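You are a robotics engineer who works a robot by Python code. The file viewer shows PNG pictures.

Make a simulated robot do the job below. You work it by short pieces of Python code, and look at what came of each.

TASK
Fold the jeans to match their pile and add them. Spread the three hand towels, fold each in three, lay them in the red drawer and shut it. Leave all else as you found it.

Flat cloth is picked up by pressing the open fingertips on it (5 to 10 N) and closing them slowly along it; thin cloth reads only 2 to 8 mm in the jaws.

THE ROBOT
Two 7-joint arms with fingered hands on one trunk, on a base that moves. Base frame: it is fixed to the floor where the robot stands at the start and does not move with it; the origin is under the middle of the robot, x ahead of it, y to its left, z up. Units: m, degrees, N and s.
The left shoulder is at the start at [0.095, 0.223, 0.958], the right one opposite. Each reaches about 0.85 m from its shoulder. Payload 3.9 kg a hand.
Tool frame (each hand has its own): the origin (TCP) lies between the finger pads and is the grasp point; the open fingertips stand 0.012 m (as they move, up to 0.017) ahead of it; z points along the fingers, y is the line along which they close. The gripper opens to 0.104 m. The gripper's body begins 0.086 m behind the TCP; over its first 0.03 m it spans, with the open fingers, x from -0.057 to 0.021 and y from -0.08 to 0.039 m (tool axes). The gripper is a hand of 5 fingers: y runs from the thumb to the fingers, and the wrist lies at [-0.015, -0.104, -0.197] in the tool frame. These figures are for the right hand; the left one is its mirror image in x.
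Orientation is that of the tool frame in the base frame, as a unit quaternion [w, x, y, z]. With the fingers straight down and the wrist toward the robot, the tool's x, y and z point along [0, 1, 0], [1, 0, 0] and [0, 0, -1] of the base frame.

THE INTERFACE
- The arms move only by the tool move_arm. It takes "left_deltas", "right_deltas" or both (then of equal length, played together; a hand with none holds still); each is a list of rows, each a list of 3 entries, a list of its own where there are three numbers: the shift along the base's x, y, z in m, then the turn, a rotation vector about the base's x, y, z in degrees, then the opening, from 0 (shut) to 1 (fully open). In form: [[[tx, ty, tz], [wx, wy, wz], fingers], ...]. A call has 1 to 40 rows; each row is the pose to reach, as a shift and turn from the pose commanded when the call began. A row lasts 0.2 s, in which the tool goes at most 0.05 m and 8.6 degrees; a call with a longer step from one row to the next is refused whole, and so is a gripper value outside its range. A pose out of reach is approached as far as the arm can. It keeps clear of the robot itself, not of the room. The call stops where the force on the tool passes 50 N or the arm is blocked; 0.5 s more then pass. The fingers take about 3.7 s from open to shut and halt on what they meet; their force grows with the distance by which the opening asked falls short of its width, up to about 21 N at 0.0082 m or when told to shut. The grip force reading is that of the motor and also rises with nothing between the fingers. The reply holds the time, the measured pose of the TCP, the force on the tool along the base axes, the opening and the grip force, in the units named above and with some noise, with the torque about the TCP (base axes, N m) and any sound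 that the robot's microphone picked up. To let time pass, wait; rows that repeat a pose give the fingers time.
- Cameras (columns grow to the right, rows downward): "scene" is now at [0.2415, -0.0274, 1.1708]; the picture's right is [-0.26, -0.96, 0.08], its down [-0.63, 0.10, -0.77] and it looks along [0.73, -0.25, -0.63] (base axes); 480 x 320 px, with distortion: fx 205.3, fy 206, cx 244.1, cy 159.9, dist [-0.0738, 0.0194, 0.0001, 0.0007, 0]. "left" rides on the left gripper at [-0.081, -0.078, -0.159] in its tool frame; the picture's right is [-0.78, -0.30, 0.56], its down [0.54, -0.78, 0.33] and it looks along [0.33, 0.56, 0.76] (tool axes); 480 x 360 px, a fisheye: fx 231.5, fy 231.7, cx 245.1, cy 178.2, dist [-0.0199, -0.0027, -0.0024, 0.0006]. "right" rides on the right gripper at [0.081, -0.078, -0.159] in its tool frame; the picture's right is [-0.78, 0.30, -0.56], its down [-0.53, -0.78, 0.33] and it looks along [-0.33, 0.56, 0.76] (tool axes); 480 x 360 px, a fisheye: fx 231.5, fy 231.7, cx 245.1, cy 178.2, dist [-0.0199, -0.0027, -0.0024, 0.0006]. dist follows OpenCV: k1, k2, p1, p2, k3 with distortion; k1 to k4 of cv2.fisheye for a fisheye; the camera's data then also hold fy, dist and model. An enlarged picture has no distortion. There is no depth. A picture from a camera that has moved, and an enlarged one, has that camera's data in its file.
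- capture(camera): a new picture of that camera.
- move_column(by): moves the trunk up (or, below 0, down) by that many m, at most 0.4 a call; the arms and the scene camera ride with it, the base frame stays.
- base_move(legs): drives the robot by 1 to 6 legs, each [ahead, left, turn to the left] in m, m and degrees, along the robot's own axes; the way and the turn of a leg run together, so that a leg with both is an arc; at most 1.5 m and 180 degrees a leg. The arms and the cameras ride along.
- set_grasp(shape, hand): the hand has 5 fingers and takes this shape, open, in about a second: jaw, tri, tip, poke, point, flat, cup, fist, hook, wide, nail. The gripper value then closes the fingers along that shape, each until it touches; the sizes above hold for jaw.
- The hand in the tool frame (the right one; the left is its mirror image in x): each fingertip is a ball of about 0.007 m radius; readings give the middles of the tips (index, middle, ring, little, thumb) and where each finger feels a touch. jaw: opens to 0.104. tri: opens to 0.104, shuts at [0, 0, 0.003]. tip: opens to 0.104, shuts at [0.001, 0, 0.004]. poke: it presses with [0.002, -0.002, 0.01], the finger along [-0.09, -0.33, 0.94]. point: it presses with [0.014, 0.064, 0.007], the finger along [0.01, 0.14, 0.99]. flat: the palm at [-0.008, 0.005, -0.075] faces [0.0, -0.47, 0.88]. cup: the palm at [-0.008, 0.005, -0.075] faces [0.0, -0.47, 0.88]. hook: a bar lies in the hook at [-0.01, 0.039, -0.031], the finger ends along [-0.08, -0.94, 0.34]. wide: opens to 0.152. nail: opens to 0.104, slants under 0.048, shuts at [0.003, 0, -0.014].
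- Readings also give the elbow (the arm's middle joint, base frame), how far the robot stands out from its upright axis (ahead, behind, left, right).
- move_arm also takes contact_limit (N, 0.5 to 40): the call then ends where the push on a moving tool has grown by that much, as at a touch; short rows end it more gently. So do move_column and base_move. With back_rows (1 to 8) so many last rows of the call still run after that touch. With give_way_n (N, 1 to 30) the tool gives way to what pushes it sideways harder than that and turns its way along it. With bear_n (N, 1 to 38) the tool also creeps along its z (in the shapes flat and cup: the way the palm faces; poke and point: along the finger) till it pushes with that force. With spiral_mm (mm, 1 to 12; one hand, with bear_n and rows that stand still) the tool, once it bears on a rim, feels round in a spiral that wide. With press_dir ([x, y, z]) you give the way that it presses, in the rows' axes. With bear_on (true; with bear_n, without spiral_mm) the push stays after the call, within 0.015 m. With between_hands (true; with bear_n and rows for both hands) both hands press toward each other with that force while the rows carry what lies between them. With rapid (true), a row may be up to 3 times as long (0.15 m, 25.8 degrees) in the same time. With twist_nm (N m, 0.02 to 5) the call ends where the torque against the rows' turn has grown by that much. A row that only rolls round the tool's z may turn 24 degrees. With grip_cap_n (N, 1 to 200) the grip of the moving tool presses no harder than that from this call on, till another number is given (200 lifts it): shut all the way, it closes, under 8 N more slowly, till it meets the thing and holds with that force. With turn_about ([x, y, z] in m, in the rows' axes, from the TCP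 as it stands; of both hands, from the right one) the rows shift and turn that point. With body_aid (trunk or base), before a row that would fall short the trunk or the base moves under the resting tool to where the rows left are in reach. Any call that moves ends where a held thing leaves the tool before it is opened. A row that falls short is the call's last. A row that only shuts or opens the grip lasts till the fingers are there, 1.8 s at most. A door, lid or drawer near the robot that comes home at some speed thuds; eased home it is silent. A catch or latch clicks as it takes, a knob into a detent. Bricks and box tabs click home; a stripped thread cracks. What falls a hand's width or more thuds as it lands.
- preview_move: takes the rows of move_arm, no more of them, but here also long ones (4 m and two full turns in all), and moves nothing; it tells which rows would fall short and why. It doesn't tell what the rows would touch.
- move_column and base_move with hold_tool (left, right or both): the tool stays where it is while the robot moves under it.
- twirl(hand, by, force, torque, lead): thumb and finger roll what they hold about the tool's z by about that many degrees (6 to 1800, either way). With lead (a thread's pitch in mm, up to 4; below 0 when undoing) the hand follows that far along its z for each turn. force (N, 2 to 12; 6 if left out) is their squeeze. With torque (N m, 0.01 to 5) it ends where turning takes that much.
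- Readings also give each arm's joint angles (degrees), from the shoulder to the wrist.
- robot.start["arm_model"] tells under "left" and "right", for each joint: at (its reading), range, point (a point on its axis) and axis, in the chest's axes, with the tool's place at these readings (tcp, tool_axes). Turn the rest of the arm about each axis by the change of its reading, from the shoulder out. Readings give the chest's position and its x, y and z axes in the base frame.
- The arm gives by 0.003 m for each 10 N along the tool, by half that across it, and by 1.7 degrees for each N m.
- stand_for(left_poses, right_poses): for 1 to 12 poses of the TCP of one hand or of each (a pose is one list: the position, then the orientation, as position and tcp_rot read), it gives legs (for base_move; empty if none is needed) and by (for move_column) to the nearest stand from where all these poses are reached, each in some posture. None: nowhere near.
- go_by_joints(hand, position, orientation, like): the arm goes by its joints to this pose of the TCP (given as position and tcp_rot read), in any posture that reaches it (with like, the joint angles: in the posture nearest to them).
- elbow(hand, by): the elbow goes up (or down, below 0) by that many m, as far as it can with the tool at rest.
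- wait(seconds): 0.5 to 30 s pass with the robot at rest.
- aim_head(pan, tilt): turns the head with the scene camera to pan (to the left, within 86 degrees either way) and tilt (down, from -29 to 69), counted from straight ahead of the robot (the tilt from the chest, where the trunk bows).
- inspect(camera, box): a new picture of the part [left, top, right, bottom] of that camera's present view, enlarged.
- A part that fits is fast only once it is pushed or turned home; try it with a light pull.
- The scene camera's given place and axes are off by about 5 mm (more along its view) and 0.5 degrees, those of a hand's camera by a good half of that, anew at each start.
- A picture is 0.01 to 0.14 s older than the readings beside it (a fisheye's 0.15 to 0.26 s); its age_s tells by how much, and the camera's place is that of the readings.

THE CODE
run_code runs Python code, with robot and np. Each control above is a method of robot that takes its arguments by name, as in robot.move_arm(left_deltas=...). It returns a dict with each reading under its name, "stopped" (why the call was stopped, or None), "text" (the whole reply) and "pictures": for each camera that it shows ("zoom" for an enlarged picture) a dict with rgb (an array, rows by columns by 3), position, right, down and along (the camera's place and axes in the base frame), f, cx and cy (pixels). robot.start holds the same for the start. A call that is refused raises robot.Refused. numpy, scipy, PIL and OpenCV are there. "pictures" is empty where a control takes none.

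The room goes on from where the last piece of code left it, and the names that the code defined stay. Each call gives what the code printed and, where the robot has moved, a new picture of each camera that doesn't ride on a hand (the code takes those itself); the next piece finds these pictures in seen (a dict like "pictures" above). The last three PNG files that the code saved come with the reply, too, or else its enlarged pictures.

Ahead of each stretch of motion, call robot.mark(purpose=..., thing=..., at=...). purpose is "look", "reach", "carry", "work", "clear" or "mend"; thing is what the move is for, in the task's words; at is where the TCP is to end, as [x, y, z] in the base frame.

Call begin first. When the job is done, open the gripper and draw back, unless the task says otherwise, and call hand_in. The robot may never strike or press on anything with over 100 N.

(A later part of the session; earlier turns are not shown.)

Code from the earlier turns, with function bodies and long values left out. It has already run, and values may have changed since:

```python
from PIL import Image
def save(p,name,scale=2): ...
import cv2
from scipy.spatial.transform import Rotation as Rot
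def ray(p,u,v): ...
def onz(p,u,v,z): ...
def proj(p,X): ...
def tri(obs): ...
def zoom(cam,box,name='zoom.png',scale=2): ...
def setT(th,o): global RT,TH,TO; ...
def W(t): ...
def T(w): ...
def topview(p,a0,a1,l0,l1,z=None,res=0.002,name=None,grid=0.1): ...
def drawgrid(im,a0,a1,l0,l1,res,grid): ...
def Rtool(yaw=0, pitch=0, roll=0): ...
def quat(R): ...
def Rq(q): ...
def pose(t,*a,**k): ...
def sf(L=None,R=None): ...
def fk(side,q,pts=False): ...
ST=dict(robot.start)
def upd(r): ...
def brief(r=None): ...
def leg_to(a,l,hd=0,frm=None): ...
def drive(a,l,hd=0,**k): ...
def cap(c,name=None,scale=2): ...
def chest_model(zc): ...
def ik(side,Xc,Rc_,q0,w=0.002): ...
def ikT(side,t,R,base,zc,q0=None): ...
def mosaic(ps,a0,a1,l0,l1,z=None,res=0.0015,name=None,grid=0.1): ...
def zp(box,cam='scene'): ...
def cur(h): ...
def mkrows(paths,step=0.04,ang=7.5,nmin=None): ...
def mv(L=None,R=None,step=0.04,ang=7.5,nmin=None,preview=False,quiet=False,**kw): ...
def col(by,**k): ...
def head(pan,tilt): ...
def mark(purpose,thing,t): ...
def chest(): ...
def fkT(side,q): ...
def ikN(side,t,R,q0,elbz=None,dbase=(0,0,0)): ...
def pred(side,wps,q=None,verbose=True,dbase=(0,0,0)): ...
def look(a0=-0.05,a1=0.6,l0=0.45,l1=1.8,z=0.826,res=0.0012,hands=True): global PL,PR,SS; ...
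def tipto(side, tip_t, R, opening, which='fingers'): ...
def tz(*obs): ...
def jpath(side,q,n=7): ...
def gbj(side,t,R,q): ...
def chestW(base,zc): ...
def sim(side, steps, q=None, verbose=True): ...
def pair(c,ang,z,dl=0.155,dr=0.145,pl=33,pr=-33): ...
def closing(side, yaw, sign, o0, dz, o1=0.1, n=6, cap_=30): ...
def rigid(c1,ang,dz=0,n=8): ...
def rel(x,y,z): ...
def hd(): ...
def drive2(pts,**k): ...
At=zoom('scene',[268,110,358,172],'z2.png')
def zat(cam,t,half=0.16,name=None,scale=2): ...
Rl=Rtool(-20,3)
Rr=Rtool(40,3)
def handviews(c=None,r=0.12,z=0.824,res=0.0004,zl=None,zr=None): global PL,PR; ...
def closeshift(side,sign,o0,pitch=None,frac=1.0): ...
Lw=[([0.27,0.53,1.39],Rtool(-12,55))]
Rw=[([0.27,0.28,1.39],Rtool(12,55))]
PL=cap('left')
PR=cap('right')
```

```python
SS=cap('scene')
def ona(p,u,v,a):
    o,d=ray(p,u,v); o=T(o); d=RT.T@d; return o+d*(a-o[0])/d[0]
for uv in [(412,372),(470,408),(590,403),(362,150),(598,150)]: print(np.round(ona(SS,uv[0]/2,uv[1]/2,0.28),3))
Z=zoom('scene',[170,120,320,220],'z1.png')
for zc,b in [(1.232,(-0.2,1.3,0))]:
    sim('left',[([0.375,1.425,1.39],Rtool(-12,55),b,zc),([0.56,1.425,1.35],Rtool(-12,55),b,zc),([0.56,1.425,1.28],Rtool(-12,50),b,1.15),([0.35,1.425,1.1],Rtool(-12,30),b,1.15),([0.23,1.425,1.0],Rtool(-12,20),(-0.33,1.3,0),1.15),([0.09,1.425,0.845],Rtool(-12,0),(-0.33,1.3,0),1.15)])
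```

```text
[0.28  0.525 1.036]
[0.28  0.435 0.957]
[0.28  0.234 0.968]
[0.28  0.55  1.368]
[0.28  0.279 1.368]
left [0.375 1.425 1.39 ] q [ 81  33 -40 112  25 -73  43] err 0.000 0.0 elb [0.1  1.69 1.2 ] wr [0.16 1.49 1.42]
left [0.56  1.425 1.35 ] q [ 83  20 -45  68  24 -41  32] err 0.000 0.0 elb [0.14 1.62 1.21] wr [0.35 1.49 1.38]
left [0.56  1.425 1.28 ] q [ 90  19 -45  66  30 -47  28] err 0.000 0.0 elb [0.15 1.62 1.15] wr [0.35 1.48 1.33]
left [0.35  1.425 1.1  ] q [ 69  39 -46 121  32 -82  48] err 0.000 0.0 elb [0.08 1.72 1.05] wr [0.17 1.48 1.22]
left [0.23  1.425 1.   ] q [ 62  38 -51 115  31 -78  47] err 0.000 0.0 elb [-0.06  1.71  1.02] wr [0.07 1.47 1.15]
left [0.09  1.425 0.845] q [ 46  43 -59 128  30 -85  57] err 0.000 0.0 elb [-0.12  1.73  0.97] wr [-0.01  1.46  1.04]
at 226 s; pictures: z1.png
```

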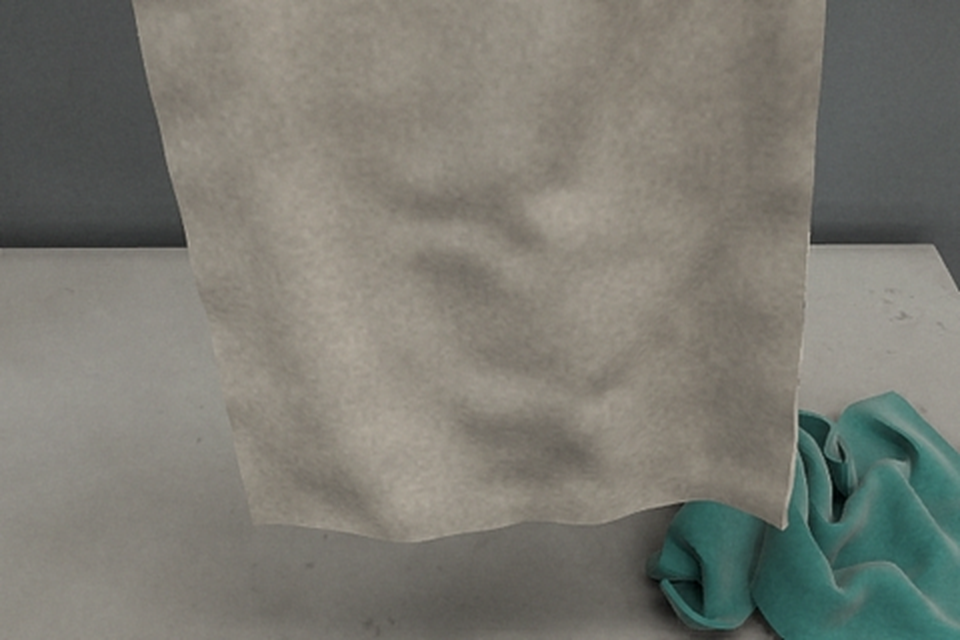

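```python
mark('carry','white hand towel',[0.1,1.39,0.845])
drive(-0.26,1.27)
col(-0.1)
c=1.27; hw=0.123
def both(a,z,pitch,c,hw,yl=-12,yr=12,o=None): return ([a,c+hw,z],Rtool(yl,pitch),o),([a,c-hw,z],Rtool(yr,pitch),o)
wp=[both(0.565,1.29,65,c,hw),both(0.555,1.255,62,c,hw),both(0.33,1.05,35,c,hw),both(0.15,0.895,8,c,hw),both(0.095,0.865,-3,c,hw)]
Lw=[w[0] for w in wp]; Rw=[w[1] for w in wp]
pred('left',Lw); r=mv(L=Lw,R=Rw,preview=True)
if 'every row' in r['text']:
    mv(L=Lw[:1],R=Rw[:1],step=0.03,quiet=True); cap('scene','s0.png')
    mv(L=Lw[1:],R=Rw[1:],step=0.028)
    head(0,48)
    look(-0.05,0.7,0.95,1.6,res=0.001,z=0.824)
```

```text
t=231.1 stop=None
 left T=[0.313 1.385 1.39 ] z=[ 0.8  -0.16 -0.58] y=[ 0.57 -0.12  0.81] F=[-0.6 -3.   1. ] w=0.0068 g=21.2 elbowT=[0.03 1.65 1.2 ] q=[81, 32, -39, 110, 25, -72, 42]
 right T=[0.314 1.136 1.391] z=[ 0.8   0.17 -0.58] y=[0.56 0.12 0.82] F=[ 1.   1.5 -1.2] w=0.0046 g=20.7 elbowT=[0.03 0.86 1.22] q=[84, 35, -44, 110, 26, -71, 46]
 base T=[-0.259  1.253] hd=0.5 chest=[-0.284  1.255  1.233] trunk=[-0.347, 0.044]
t=233.2 stop=None
 left T=[0.312 1.384 1.291] z=[ 0.8  -0.16 -0.58] y=[ 0.57 -0.12  0.81] F=[-0.6 -1.9  0.7] w=0.0068 g=20.8 elbowT=[0.07 1.59 1.06] q=[78, 21, -24, 113, 21, -81, 29]
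 right T=[0.313 1.136 1.292] z=[ 0.8   0.17 -0.58] y=[0.57 0.12 0.82] F=[ 0.9  0.3 -1. ] w=0.0046 g=21.4 elbowT=[0.08 0.92 1.06] q=[78, 22, -26, 114, 21, -81, 31]
 base T=[-0.259  1.253] hd=0.5 chest=[-0.264  1.255  1.131] trunk=[-0.247, 0.144]
left [0.565 1.393 1.29 ] q [ 91   9 -32  44  25 -22  12] err 0.0 0.0 elbow [0.097 1.52  1.126]
left [0.555 1.393 1.255] q [ 86  10 -31  52  22 -27  15] err 0.0 0.0 elbow [0.094 1.531 1.096]
left [0.33  1.393 1.05 ] q [ 53  28 -30 116  20 -75  31] err 0.0 0.0 elbow [0.002 1.624 0.945]
left [0.15  1.393 0.895] q [ 34  34 -35 138  24 -98  41] err 0.0 0.0 elbow [-0.079  1.655  0.895]
left [0.095 1.393 0.865] q [  31   33  -36  141   28 -107   44] err 0.0 0.0 elbow [-0.088  1.651  0.886]
24 rows: every row is in reach
left fingertips at the last pose, as now bent (base frame): [[0.89, 0.736, 0.859], [0.895, 0.751, 0.859], [0.895, 0.77, 0.864], [0.904, 0.782, 0.876], [0.876, 0.747, 0.865]]
right fingertips at the last pose, as now bent (base frame): [[0.838, 0.513, 0.859], [0.837, 0.494, 0.86], [0.829, 0.478, 0.864], [0.832, 0.463, 0.876], [0.821, 0.506, 0.864]]
t=244.9 stop=None
 left T=[0.094 1.393 0.866] z=[-0.05  0.01 -1.  ] y=[ 0.98 -0.21 -0.05] F=[ 0.3 -0.8  0.1] w=0.0025 g=21.3 elbowT=[-0.09  1.64  0.88] q=[30, 32, -34, 141, 27, -108, 42]
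 right T=[0.094 1.147 0.866] z=[-0.04 -0.02 -1.  ] y=[ 0.98  0.2  -0.05] F=[-0.   1.1 -0.2] w=0.0025 g=21.1 elbowT=[-0.07  0.89  0.87] q=[32, 27, -39, 140, 22, -111, 45]
 base T=[-0.259  1.253] hd=0.5 chest=[-0.266  1.255  1.132] trunk=[-0.247, 0.144]
 left joints allow a turn about the tool's z of: [250.0, -10.0] | right joints allow a turn about the tool's z of: [10.0, -250.0]
at 246 s; pictures: scene, scene.png, top.png, hands.png
```

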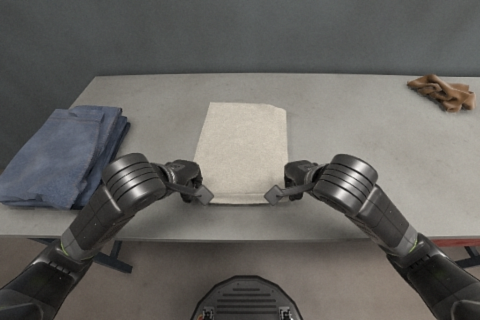

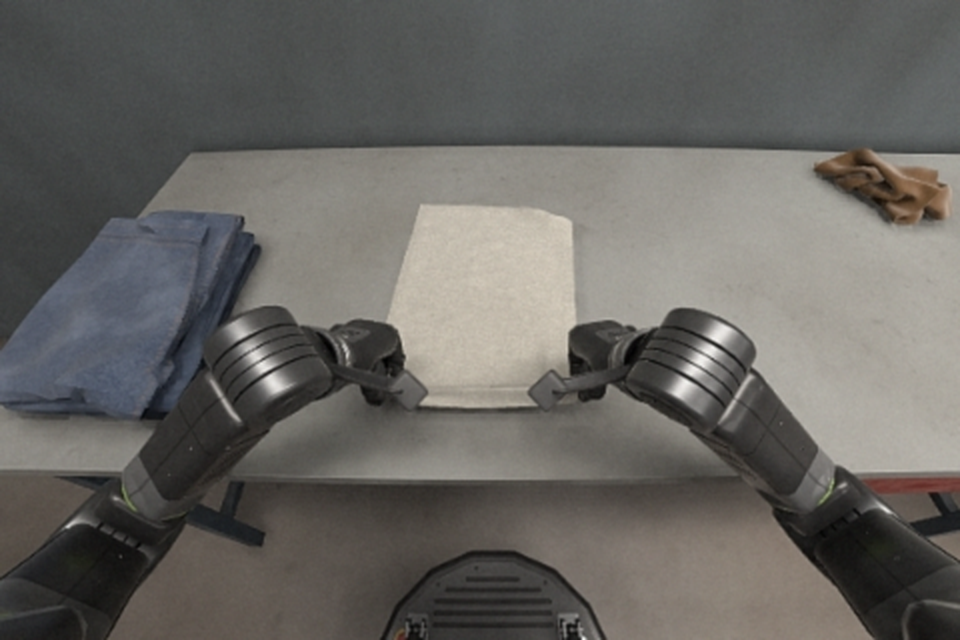

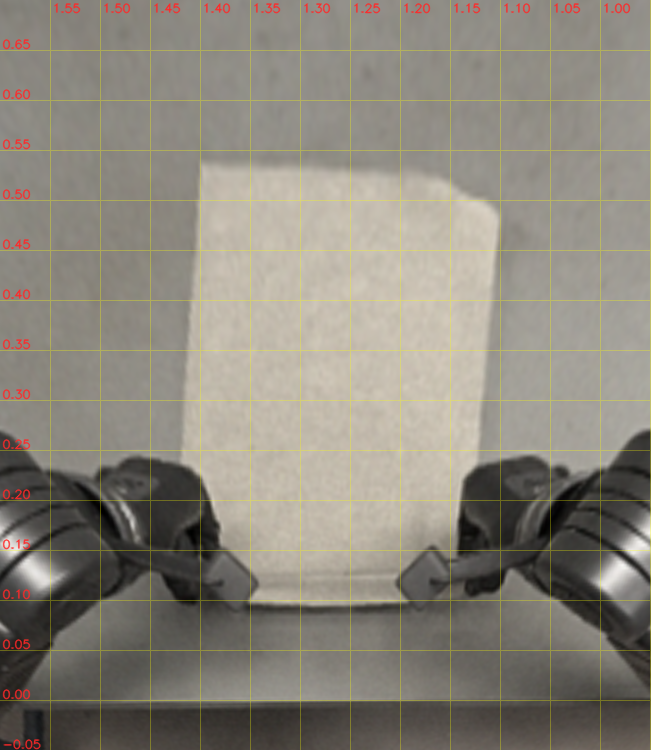

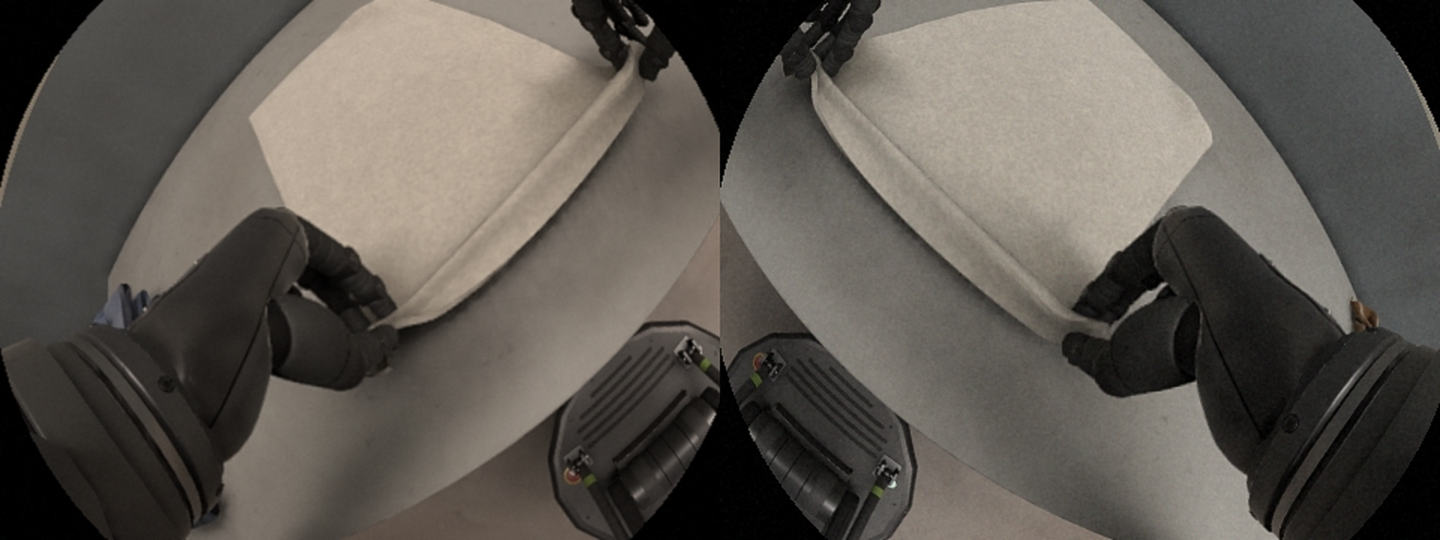

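```python
A=zoom('scene',[235,85,305,135],'z1.png'); B=zat('right',[0.49,1.14,0.825],0.08,'z2.png'); J=zoom('scene',[0,90,140,220],'z3.png')
```

```text
at 246 s; pictures: z1.png, z2.png, z3.png
```

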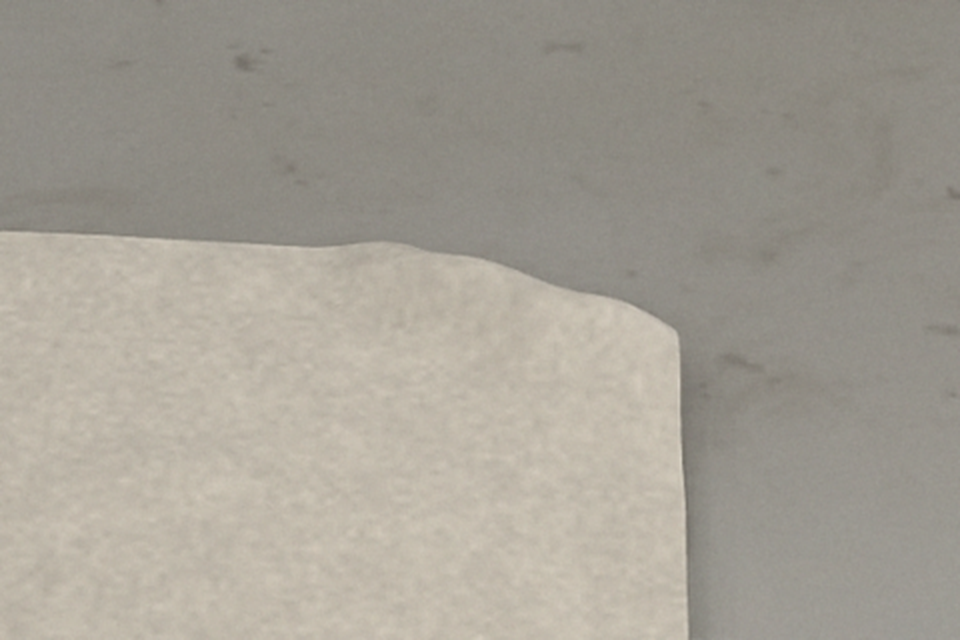

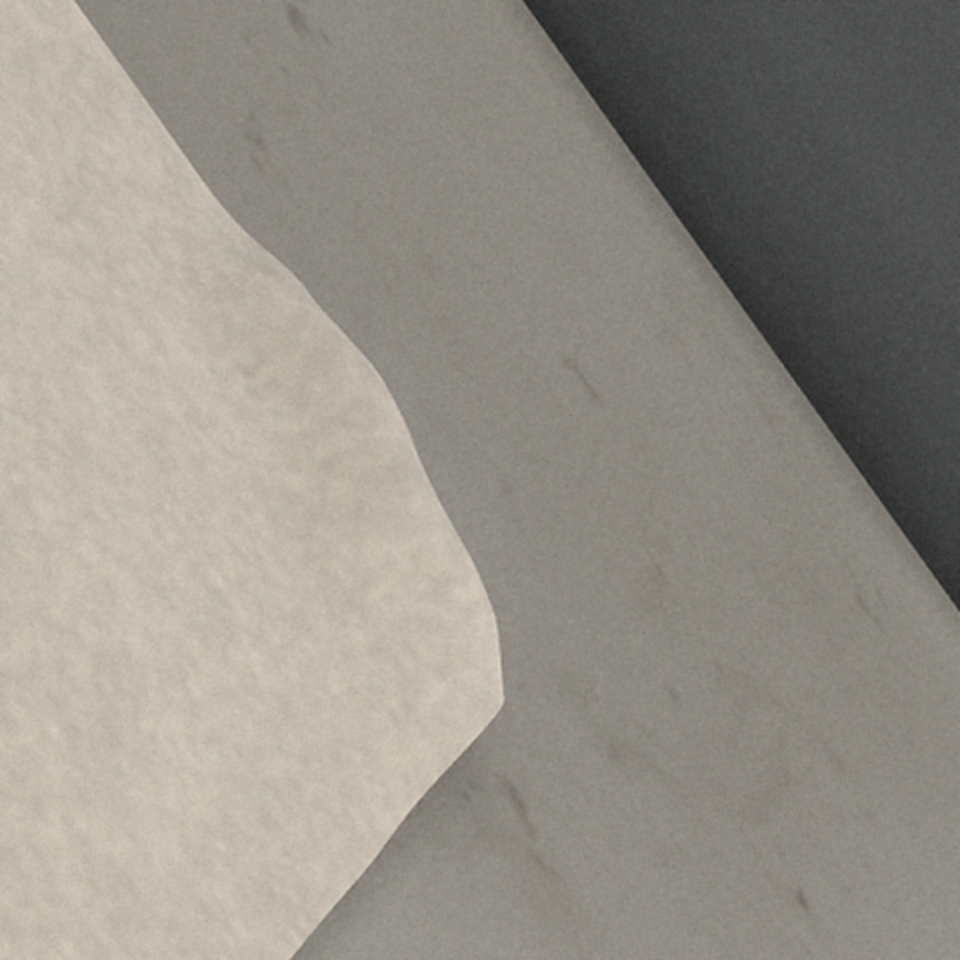

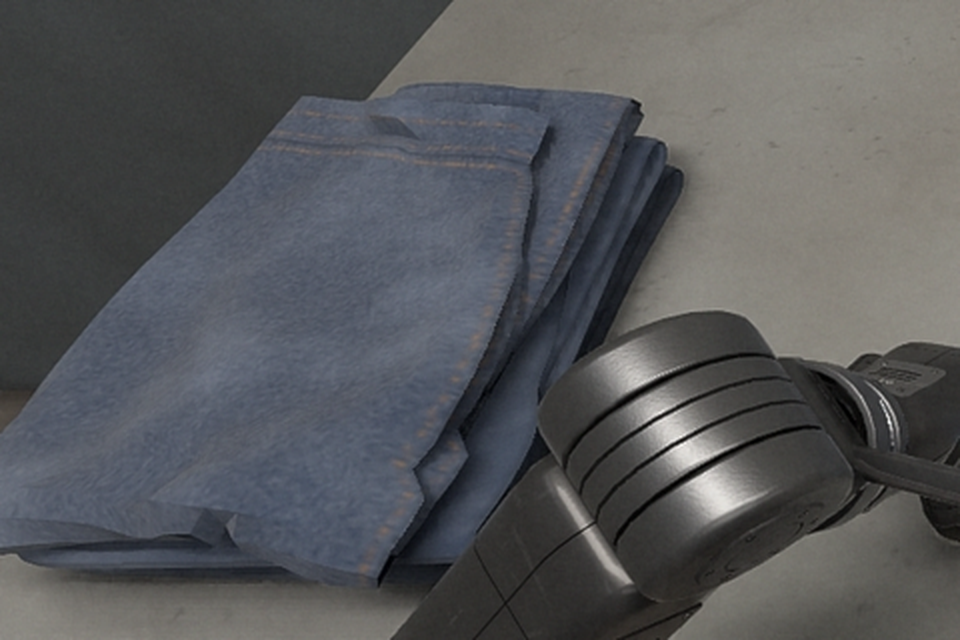

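```python
mark('work','white hand towel',[0.055,1.393,0.866])
drive(-0.305,1.256,0.3)
look(-0.05,0.7,0.95,1.6,res=0.001,z=0.824,hands=False)
```

```text
t=247.5 stop=None
 left T=[0.048 1.395 0.866] z=[-0.05  0.01 -1.  ] y=[ 0.98 -0.21 -0.05] F=[-0.4 -1.1  0.3] w=0.0025 g=20.5 elbowT=[-0.14  1.65  0.88] q=[30, 32, -34, 141, 27, -108, 42]
 right T=[0.047 1.149 0.866] z=[-0.04 -0.01 -1.  ] y=[ 0.98  0.2  -0.04] F=[-0.1  1.1 -0.3] w=0.0025 g=21.3 elbowT=[-0.12  0.9   0.87] q=[32, 27, -39, 140, 22, -111, 45]
 base T=[-0.302  1.256] hd=0.2 chest=[-0.313  1.258  1.132] trunk=[-0.247, 0.145]
at 248 s; pictures: scene, scene.png, top.png
```

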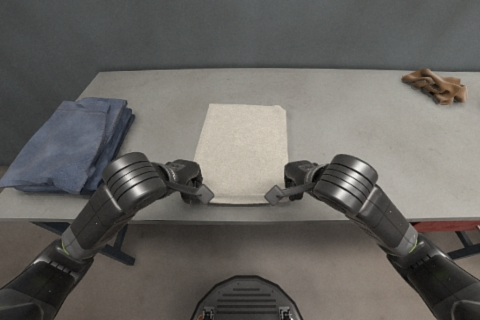

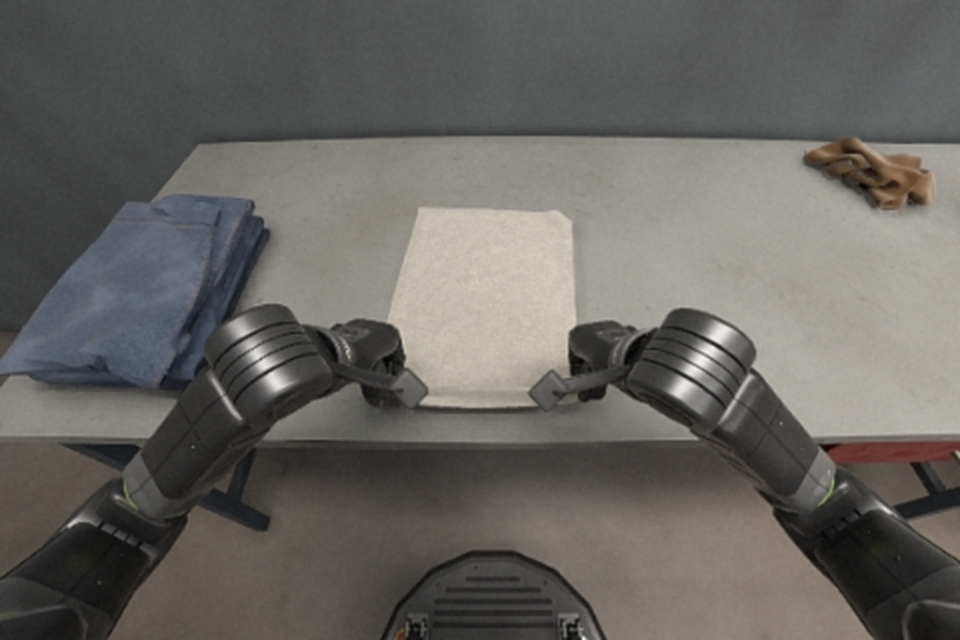

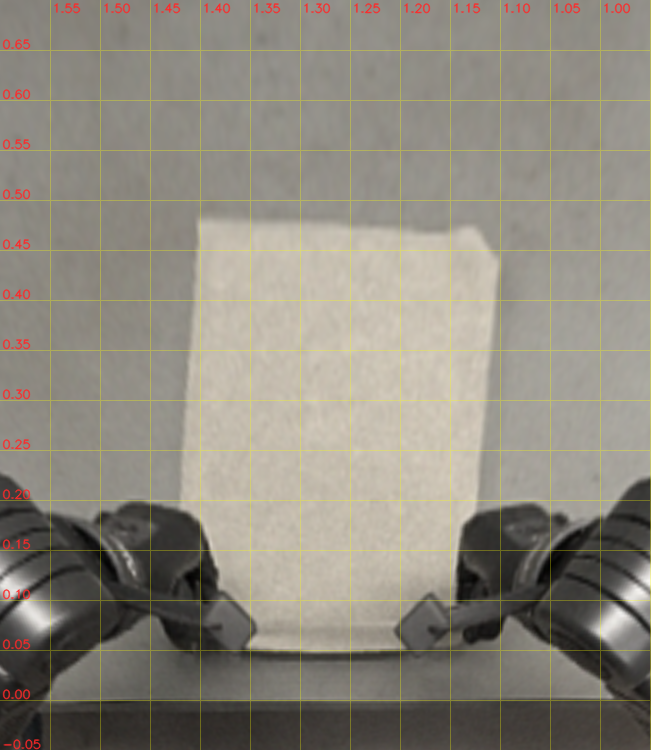

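```python
mark('clear','white hand towel',[0.17,1.55,1.0])
pL=cur('left')[0]; pR=cur('right')[0]
Lw=[([0.052,pL[1],0.842],Rtool(-12,0)),(None,None,0.4),([0.06,pL[1]+0.01,0.89],None,0.45),([0.19,1.6,1.05],Rtool(-10,0),0.45)]
Rw=[([0.052,pR[1],0.842],Rtool(12,0)),(None,None,0.4),([0.06,pR[1]-0.01,0.89],None,0.45),([0.19,0.92,1.05],Rtool(10,0),0.45)]
pred('left',Lw); pred('right',Rw)
mv(L=Lw,R=Rw,nmin=[2,1,2,4])
look(-0.05,0.7,0.95,1.6,res=0.001,z=0.824,hands=False); zoom('scene',[175,95,305,225],'z1.png');
```

```text
left [0.052 1.395 0.842] q [  25   34  -37  140   21 -100   42] err 0.0 0.0 elbow [-0.164  1.658  0.876]
left [0.052 1.395 0.842] q [  25   34  -37  140   21 -100   42] err 0.0 0.0 elbow [-0.164  1.658  0.876]
left [0.06  1.405 0.89 ] q [  33   33  -32  142   30 -108   42] err 0.0 0.0 elbow [-0.129  1.654  0.891]
left [0.19 1.6  1.05] q [  58   46  -11  106   57 -108   13] err 0.0 0.0 elbow [-0.078  1.715  1.009]
right [0.052 1.149 0.842] q [  27   31  -41  140   18 -103   45] err 0.0 0.0 elbow [-0.146  0.882  0.87 ]
right [0.052 1.149 0.842] q [  27   31  -41  140   18 -103   45] err 0.0 0.0 elbow [-0.146  0.882  0.87 ]
right [0.06  1.139 0.89 ] q [  35   29  -36  141   26 -111   44] err 0.0 0.0 elbow [-0.112  0.889  0.885]
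right [0.19 0.92 1.05] q [  57   45   -9  106   56 -109   13] err 0.0 0.0 elbow [-0.075  0.808  1.005]
t=251.6 stop=None
 left T=[0.191 1.6   1.05 ] z=[ 0. -0. -1.] y=[ 0.98 -0.18  0.  ] F=[-0.1  0.1  0.1] w=0.0465 g=0.0 elbowT=[-0.1   1.74  1.04] q=[61, 53, -19, 106, 64, -100, 17]
 right T=[0.191 0.92  1.05 ] z=[-0.  0. -1.] y=[ 0.98  0.18 -0.  ] F=[-0.2  0.2 -0.3] w=0.0454 g=0.0 elbowT=[-0.1   0.77  1.04] q=[62, 55, -21, 106, 65, -99, 19]
 base T=[-0.302  1.256] hd=0.2 chest=[-0.311  1.258  1.132] trunk=[-0.247, 0.145]
 left joints allow a turn about the tool's z of: [140.0, -160.0] | right joints allow a turn about the tool's z of: [170.0, -140.0]
at 252 s; pictures: scene, scene.png, top.png, z1.png
```

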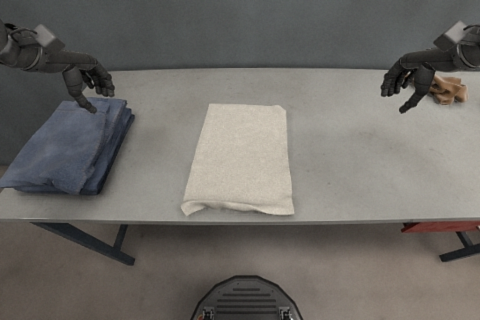

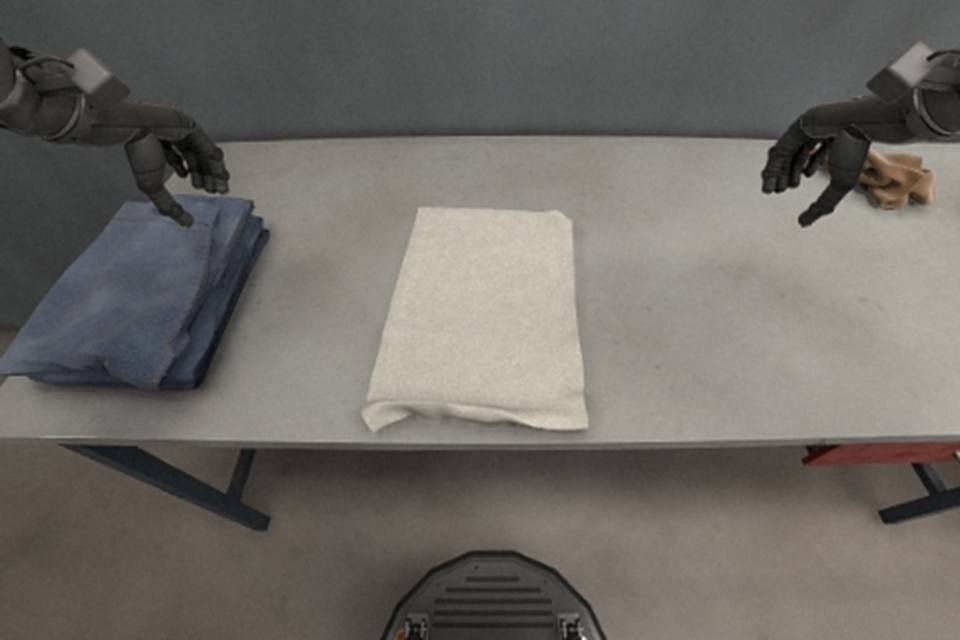

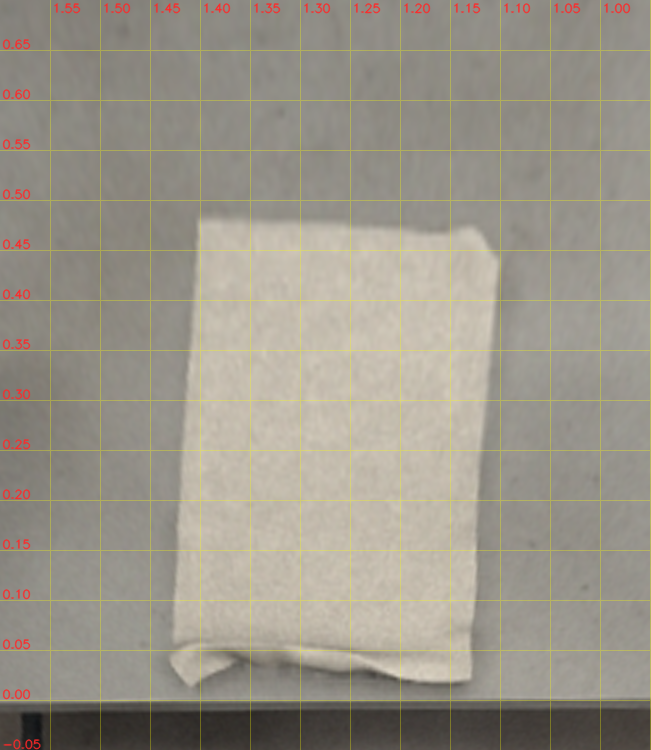

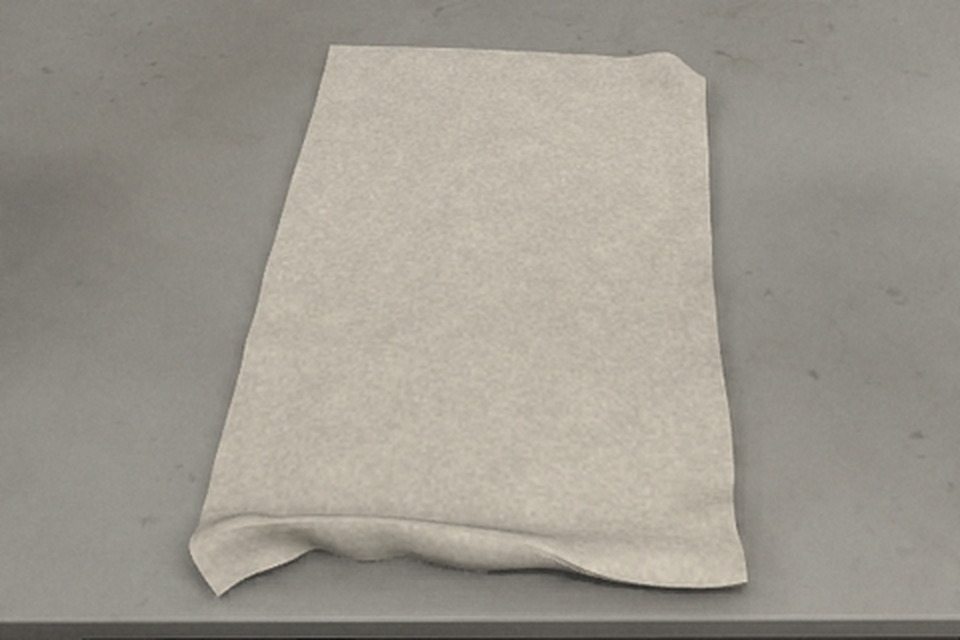

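```python
print(T(onz(At,863/2,610/2,0.823)),T(onz(At,560/2,77/2,0.835)),T(onz(At,820/2,350/2,0.823)))
for b,zc in [((-0.25,0.2,-20),1.05),((-0.25,0.15,-25),1.05),((-0.24,0.15,-30),1.09)]:
    print(b,zc)
    sim('left',[([0.45,0.2,0.95],Rtool(-60,0),b,zc),([0.515,0.115,0.835],Rtool(-70,-3),b,zc),([0.45,0.25,1.0],Rtool(-55,10),b,zc)])
    sim('right',[([0.28,0.0,0.95],Rtool(-70,0),b,zc),([0.29,0.10,0.835],Rtool(-90,-3),b,zc),([0.3,0.08,1.0],Rtool(-40,10),b,zc)])
```

```text
[0.2706 0.0678 0.823 ] [0.5446 0.0911 0.835 ] [0.393  0.0376 0.823 ]
(-0.25, 0.2, -20) 1.05
left [0.45 0.2  0.95] q [ 84  30 -31  69  64 -92 -18] err 0.000 0.0 elb [0.2  0.44 0.97] wr [0.41 0.3  1.15]
left [0.515 0.115 0.835] q [ 97   6 -36   7  63 -71 -55] err 0.002 0.7 elb [0.2  0.3  1.04] wr [0.49 0.21 1.04]
left [0.45 0.25 1.  ] q [ 81  38 -23  78  67 -90 -14] err 0.000 0.0 elb [0.19 0.48 0.97] wr [0.38 0.37 1.18]
right [0.28 0.   0.95] q [ 114    3  -90   76   70 -113  115] err 0.000 0.0 elb [ 0.03 -0.14  1.12] wr [0.23 0.09 1.15]
right [0.29  0.1   0.835] q [ 103  -18  -95   51   71 -112  135] err 0.000 0.0 elb [ 0.06 -0.02  1.05] wr [0.28 0.19 1.04]
right [0.3  0.08 1.  ] q [ 122   -2  -91   81   65 -100   98] err 0.000 0.0 elb [ 0.03 -0.1   1.16] wr [0.19 0.16 1.18]
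(-0.25, 0.15, -25) 1.05
left [0.45 0.2  0.95] q [ 77  43 -24  77  68 -95 -19] err 0.000 0.0 elb [0.21 0.42 0.96] wr [0.41 0.3  1.15]
left [0.515 0.115 0.835] q [ 84  25 -32  40  63 -81 -44] err 0.000 0.0 elb [0.22 0.32 0.97] wr [0.5  0.21 1.04]
left [0.45 0.25 1.  ] q [ 74  50 -15  82  73 -92 -17] err 0.000 0.0 elb [0.19 0.47 0.96] wr [0.38 0.37 1.18]
right [0.28 0.   0.95] q [ 114  -11  -87   65   68 -113  113] err 0.000 0.0 elb [ 0.03 -0.13  1.12] wr [0.23 0.09 1.15]
right [0.29  0.1   0.835] q [ 101  -21  -90   58   68 -109  139] err 0.026 8.2 elb [ 0.04 -0.08  1.04] wr [0.24 0.15 1.04]
right [0.3  0.08 1.  ] q [ 121  -17  -88   69   63 -100   95] err 0.000 0.0 elb [ 0.02 -0.1   1.15] wr [0.19 0.16 1.18]
(-0.24, 0.15, -30) 1.09
left [0.45 0.2  0.95] q [ 63  50 -19  82  70 -91 -18] err 0.000 0.0 elb [0.2  0.44 0.98] wr [0.41 0.3  1.15]
left [0.515 0.115 0.835] q [ 72  32 -29  47  64 -79 -43] err 0.000 0.0 elb [0.23 0.33 0.98] wr [0.5  0.21 1.04]
left [0.45 0.25 1.  ] q [ 57  58  -8  88  76 -86 -16] err 0.000 0.0 elb [0.18 0.49 0.98] wr [0.38 0.37 1.18]
right [0.28 0.   0.95] q [ 102  -18  -83   60   55 -112  109] err 0.000 0.0 elb [ 0.01 -0.12  1.11] wr [0.23 0.09 1.15]
right [0.29  0.1   0.835] q [  91  -21  -90   62   61 -103  138] err 0.039 12.4 elb [ 0.02 -0.1   1.05] wr [0.22 0.13 1.05]
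right [0.3  0.08 1.  ] q [114 -21 -90  67  59 -96  95] err 0.001 0.4 elb [ 0.01 -0.09  1.17] wr [0.18 0.15 1.18]
at 252 s; pictures: none, as the robot has not moved
```

```python
b=(-0.24,0.21,-20); zc=1.06
sim('left',[([0.42,0.25,0.97],Rtool(-45,0),b,zc),([0.52,0.112,0.835],Rtool(-55,-3),b,zc)])
sim('right',[([0.28,0.0,0.95],Rtool(0,0),b,zc),([0.295,0.085,0.835],Rtool(0,3),b,zc)])
mark('reach','teal hand towel',[0.52,0.112,0.89])
drive2([(-0.3,0.6,0),b])
col(-0.07)
head(0,36)
look(0.1,0.75,-0.1,0.6,res=0.0008,z=0.826,hands=False)
At=zat('scene',[0.4,0.17,0.84],0.19,'z1.png')
```

```text
left [0.42 0.25 0.97] q [ 77  38 -29  88  60 -96   3] err 0.000 0.0 elb [0.2  0.49 0.97] wr [0.36 0.33 1.17]
left [0.52  0.112 0.835] q [ 87  10 -38  30  55 -70 -27] err 0.000 0.0 elb [0.21 0.33 1.  ] wr [0.48 0.2  1.04]
right [0.28 0.   0.95] q [  81   14  -47   98   44 -102   38] err 0.000 0.0 elb [ 0.01 -0.19  0.96] wr [ 0.18 -0.01  1.15]
right [0.295 0.085 0.835] q [ 70   7 -59  97  29 -90  46] err 0.000 0.0 elb [ 0.   -0.14  0.9 ] wr [0.18 0.07 1.03]
t=257.9 stop=None
 left T=[0.345 0.362 1.049] z=[ 0. -0. -1.] y=[ 0.87 -0.49  0.  ] F=[-0.2 -0.2  0. ] w=0.0465 g=0.0 elbowT=[0.12 0.59 1.04] q=[61, 53, -19, 106, 64, -100, 17]
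 right T=[ 0.118 -0.278  1.049] z=[-0.01  0.   -1.  ] y=[ 0.99 -0.16 -0.01] F=[ 0.   0.3 -0.2] w=0.0454 g=0.0 elbowT=[-0.21 -0.32  1.04] q=[62, 55, -21, 106, 65, -99, 19]
 base T=[-0.238  0.208] hd=-18.9 chest=[-0.243  0.208  1.132] trunk=[-0.247, 0.145]
t=259.3 stop=None
 left T=[0.343 0.364 0.981] z=[ 0. -0. -1.] y=[ 0.87 -0.49  0.  ] F=[0.1 0.  0. ] w=0.0465 g=0.1 elbowT=[0.13 0.6  0.96] q=[64, 56, -16, 111, 67, -101, 20]
 right T=[ 0.117 -0.277  0.981] z=[-0.  0. -1.] y=[ 0.99 -0.16 -0.  ] F=[ 0.1 -0.1 -0.4] w=0.0454 g=0.1 elbowT=[-0.2  -0.33  0.97] q=[64, 58, -17, 111, 68, -101, 21]
 base T=[-0.238  0.208] hd=-18.9 chest=[-0.219  0.201  1.058] trunk=[-0.177, 0.215]
at 260 s; pictures: scene, scene.png, top.png, z1.png
```

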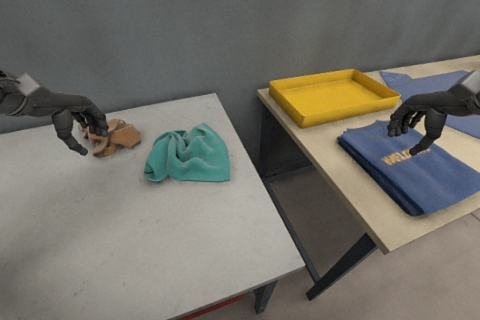

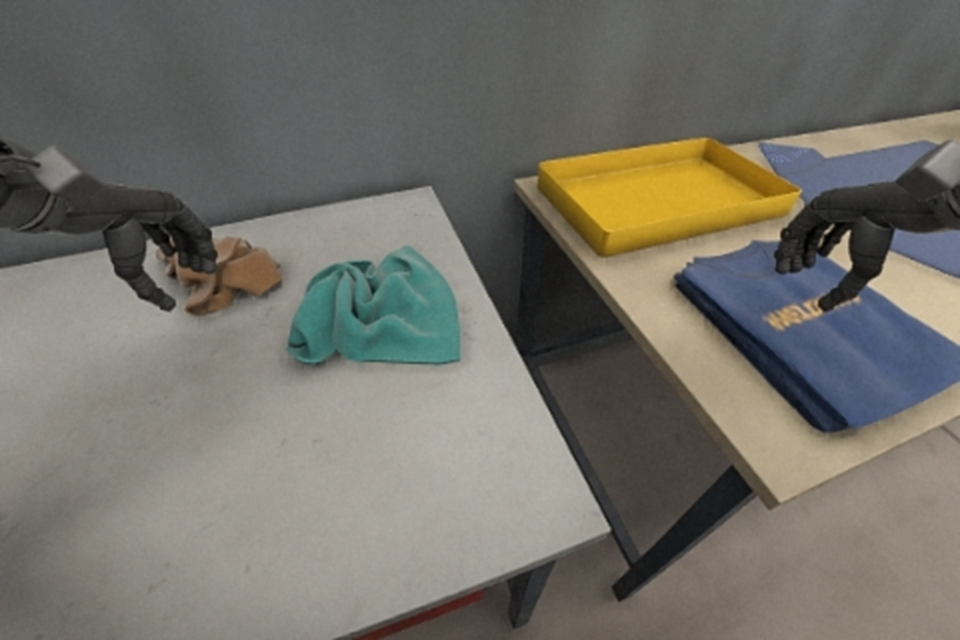

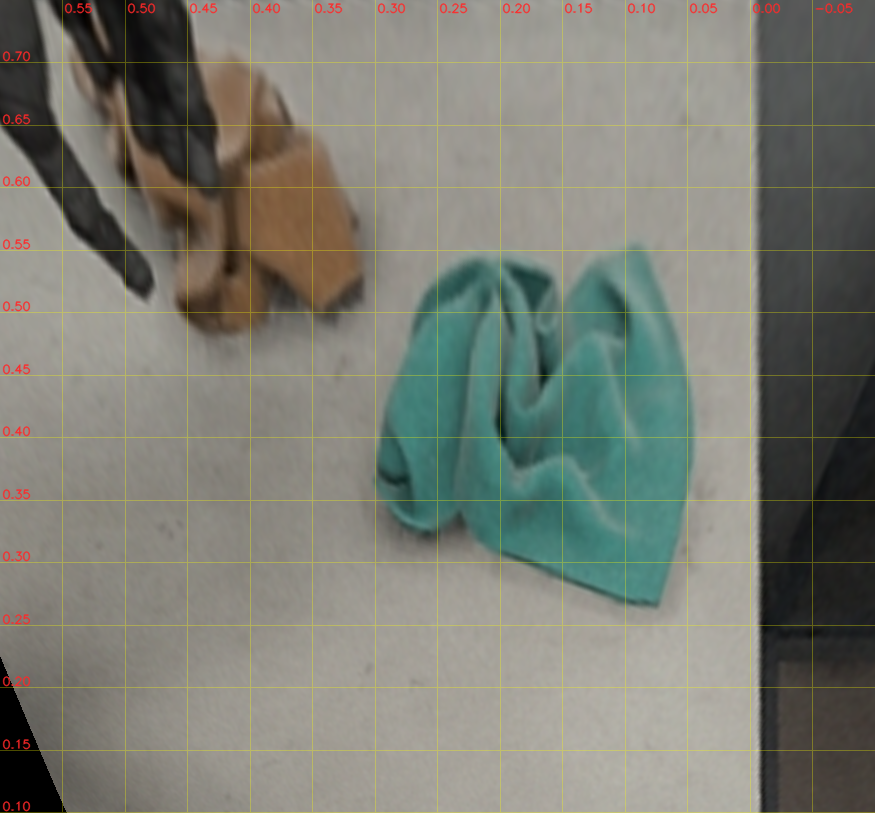

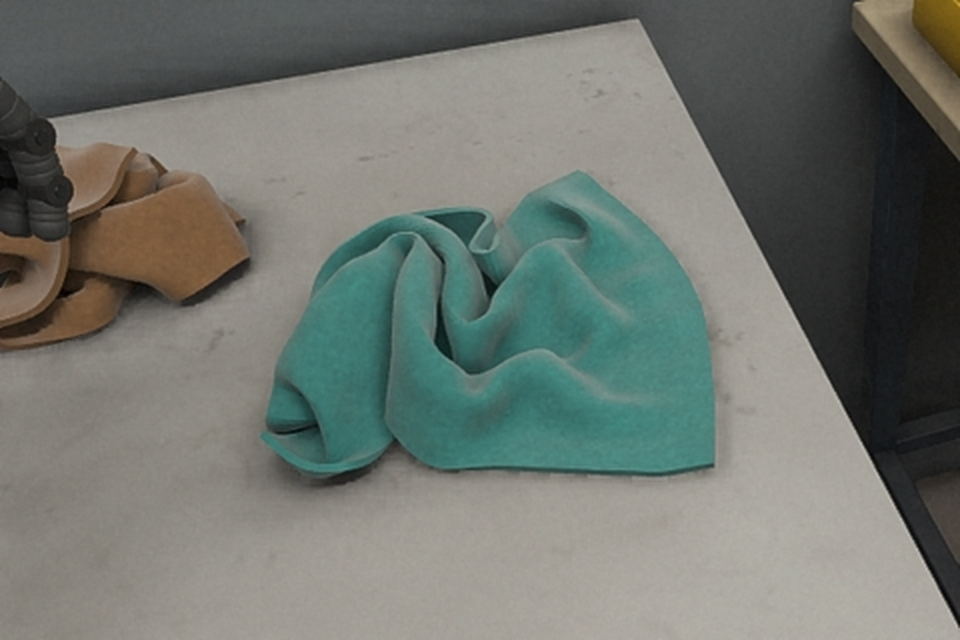

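```python
r=upd(robot.elbow(hand='right',by=0.12))
Rl=Rtool(-55,-3); Rr=Rtool(5,3)
Lw=[([0.44,0.22,0.96],Rtool(-45,0),0.45),([0.515,0.11,0.9],Rl,0.45)]
Rw=[([0.25,-0.02,0.96],Rtool(0,0),0.45),([0.285,0.09,0.89],Rr,0.45)]
pred('left',Lw+[([0.515,0.11,0.835],)]); pred('right',Rw+[([0.285,0.09,0.835],)]); r=mv(L=Lw,R=Rw,preview=True)
if 'every row' in r['text']:
    mv(L=Lw,R=Rw,step=0.042); handviews(zl=0.835)
```

```text
left [0.44 0.22 0.96] q [ 80  33 -33  80  58 -92   2] err 0.0 0.0 elbow [0.201 0.469 0.973]
left [0.515 0.11  0.9  ] q [ 93   9 -39  29  56 -75 -26] err 0.0 0.0 elbow [0.209 0.327 1.034]
left [0.515 0.11  0.835] q [ 87   9 -39  30  56 -70 -27] err 0.0 0.0 elbow [0.206 0.332 0.996]
right [ 0.25 -0.02  0.96] q [112  33 -86 105  73 -76  56] err 0.0 0.0 elbow [-0.046 -0.266  1.114]
right [0.285 0.09  0.89 ] q [105  17 -91  99  59 -70  65] err 0.0 0.0 elbow [ 0.019 -0.197  1.081]
right [0.285 0.09  0.835] q [ 99  17 -95  99  53 -67  68] err 0.0 0.0 elbow [ 0.021 -0.196  1.051]
12 rows: every row is in reach
left fingertips at the last pose, as now bent (base frame): [[1.015, -0.627, 0.895], [1.031, -0.621, 0.895], [1.046, -0.615, 0.898], [1.062, -0.612, 0.911], [0.997, -0.568, 0.899]]
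right fingertips at the last pose, as now bent (base frame): [[0.812, -0.564, 0.888], [0.809, -0.581, 0.888], [0.807, -0.598, 0.892], [0.807, -0.612, 0.904], [0.75, -0.562, 0.886]]
t=265.6 stop=None
 left T=[0.516 0.11  0.9  ] z=[-0.03  0.04 -1.  ] y=[ 0.57 -0.82 -0.05] F=[-0.1 -0.  -0.2] w=0.0465 g=0.1 elbowT=[0.21 0.33 1.03] q=[92, 9, -39, 31, 55, -76, -24]
 right T=[0.285 0.09  0.89 ] z=[ 0.05  0.01 -1.  ] y=[1.   0.08 0.05] F=[ 0.  -0.1 -0.2] w=0.0454 g=0.1 elbowT=[ 0.02 -0.2   1.09] q=[105, 16, -92, 100, 60, -69, 66]
 base T=[-0.238  0.208] hd=-18.9 chest=[-0.217  0.2    1.059] trunk=[-0.177, 0.215]
 left joints allow a turn about the tool's z of: [0.0, -80.0] | right joints allow a turn about the tool's z of: [120.0, -140.0]
at 266 s; pictures: scene, hands.png, t1.png
```

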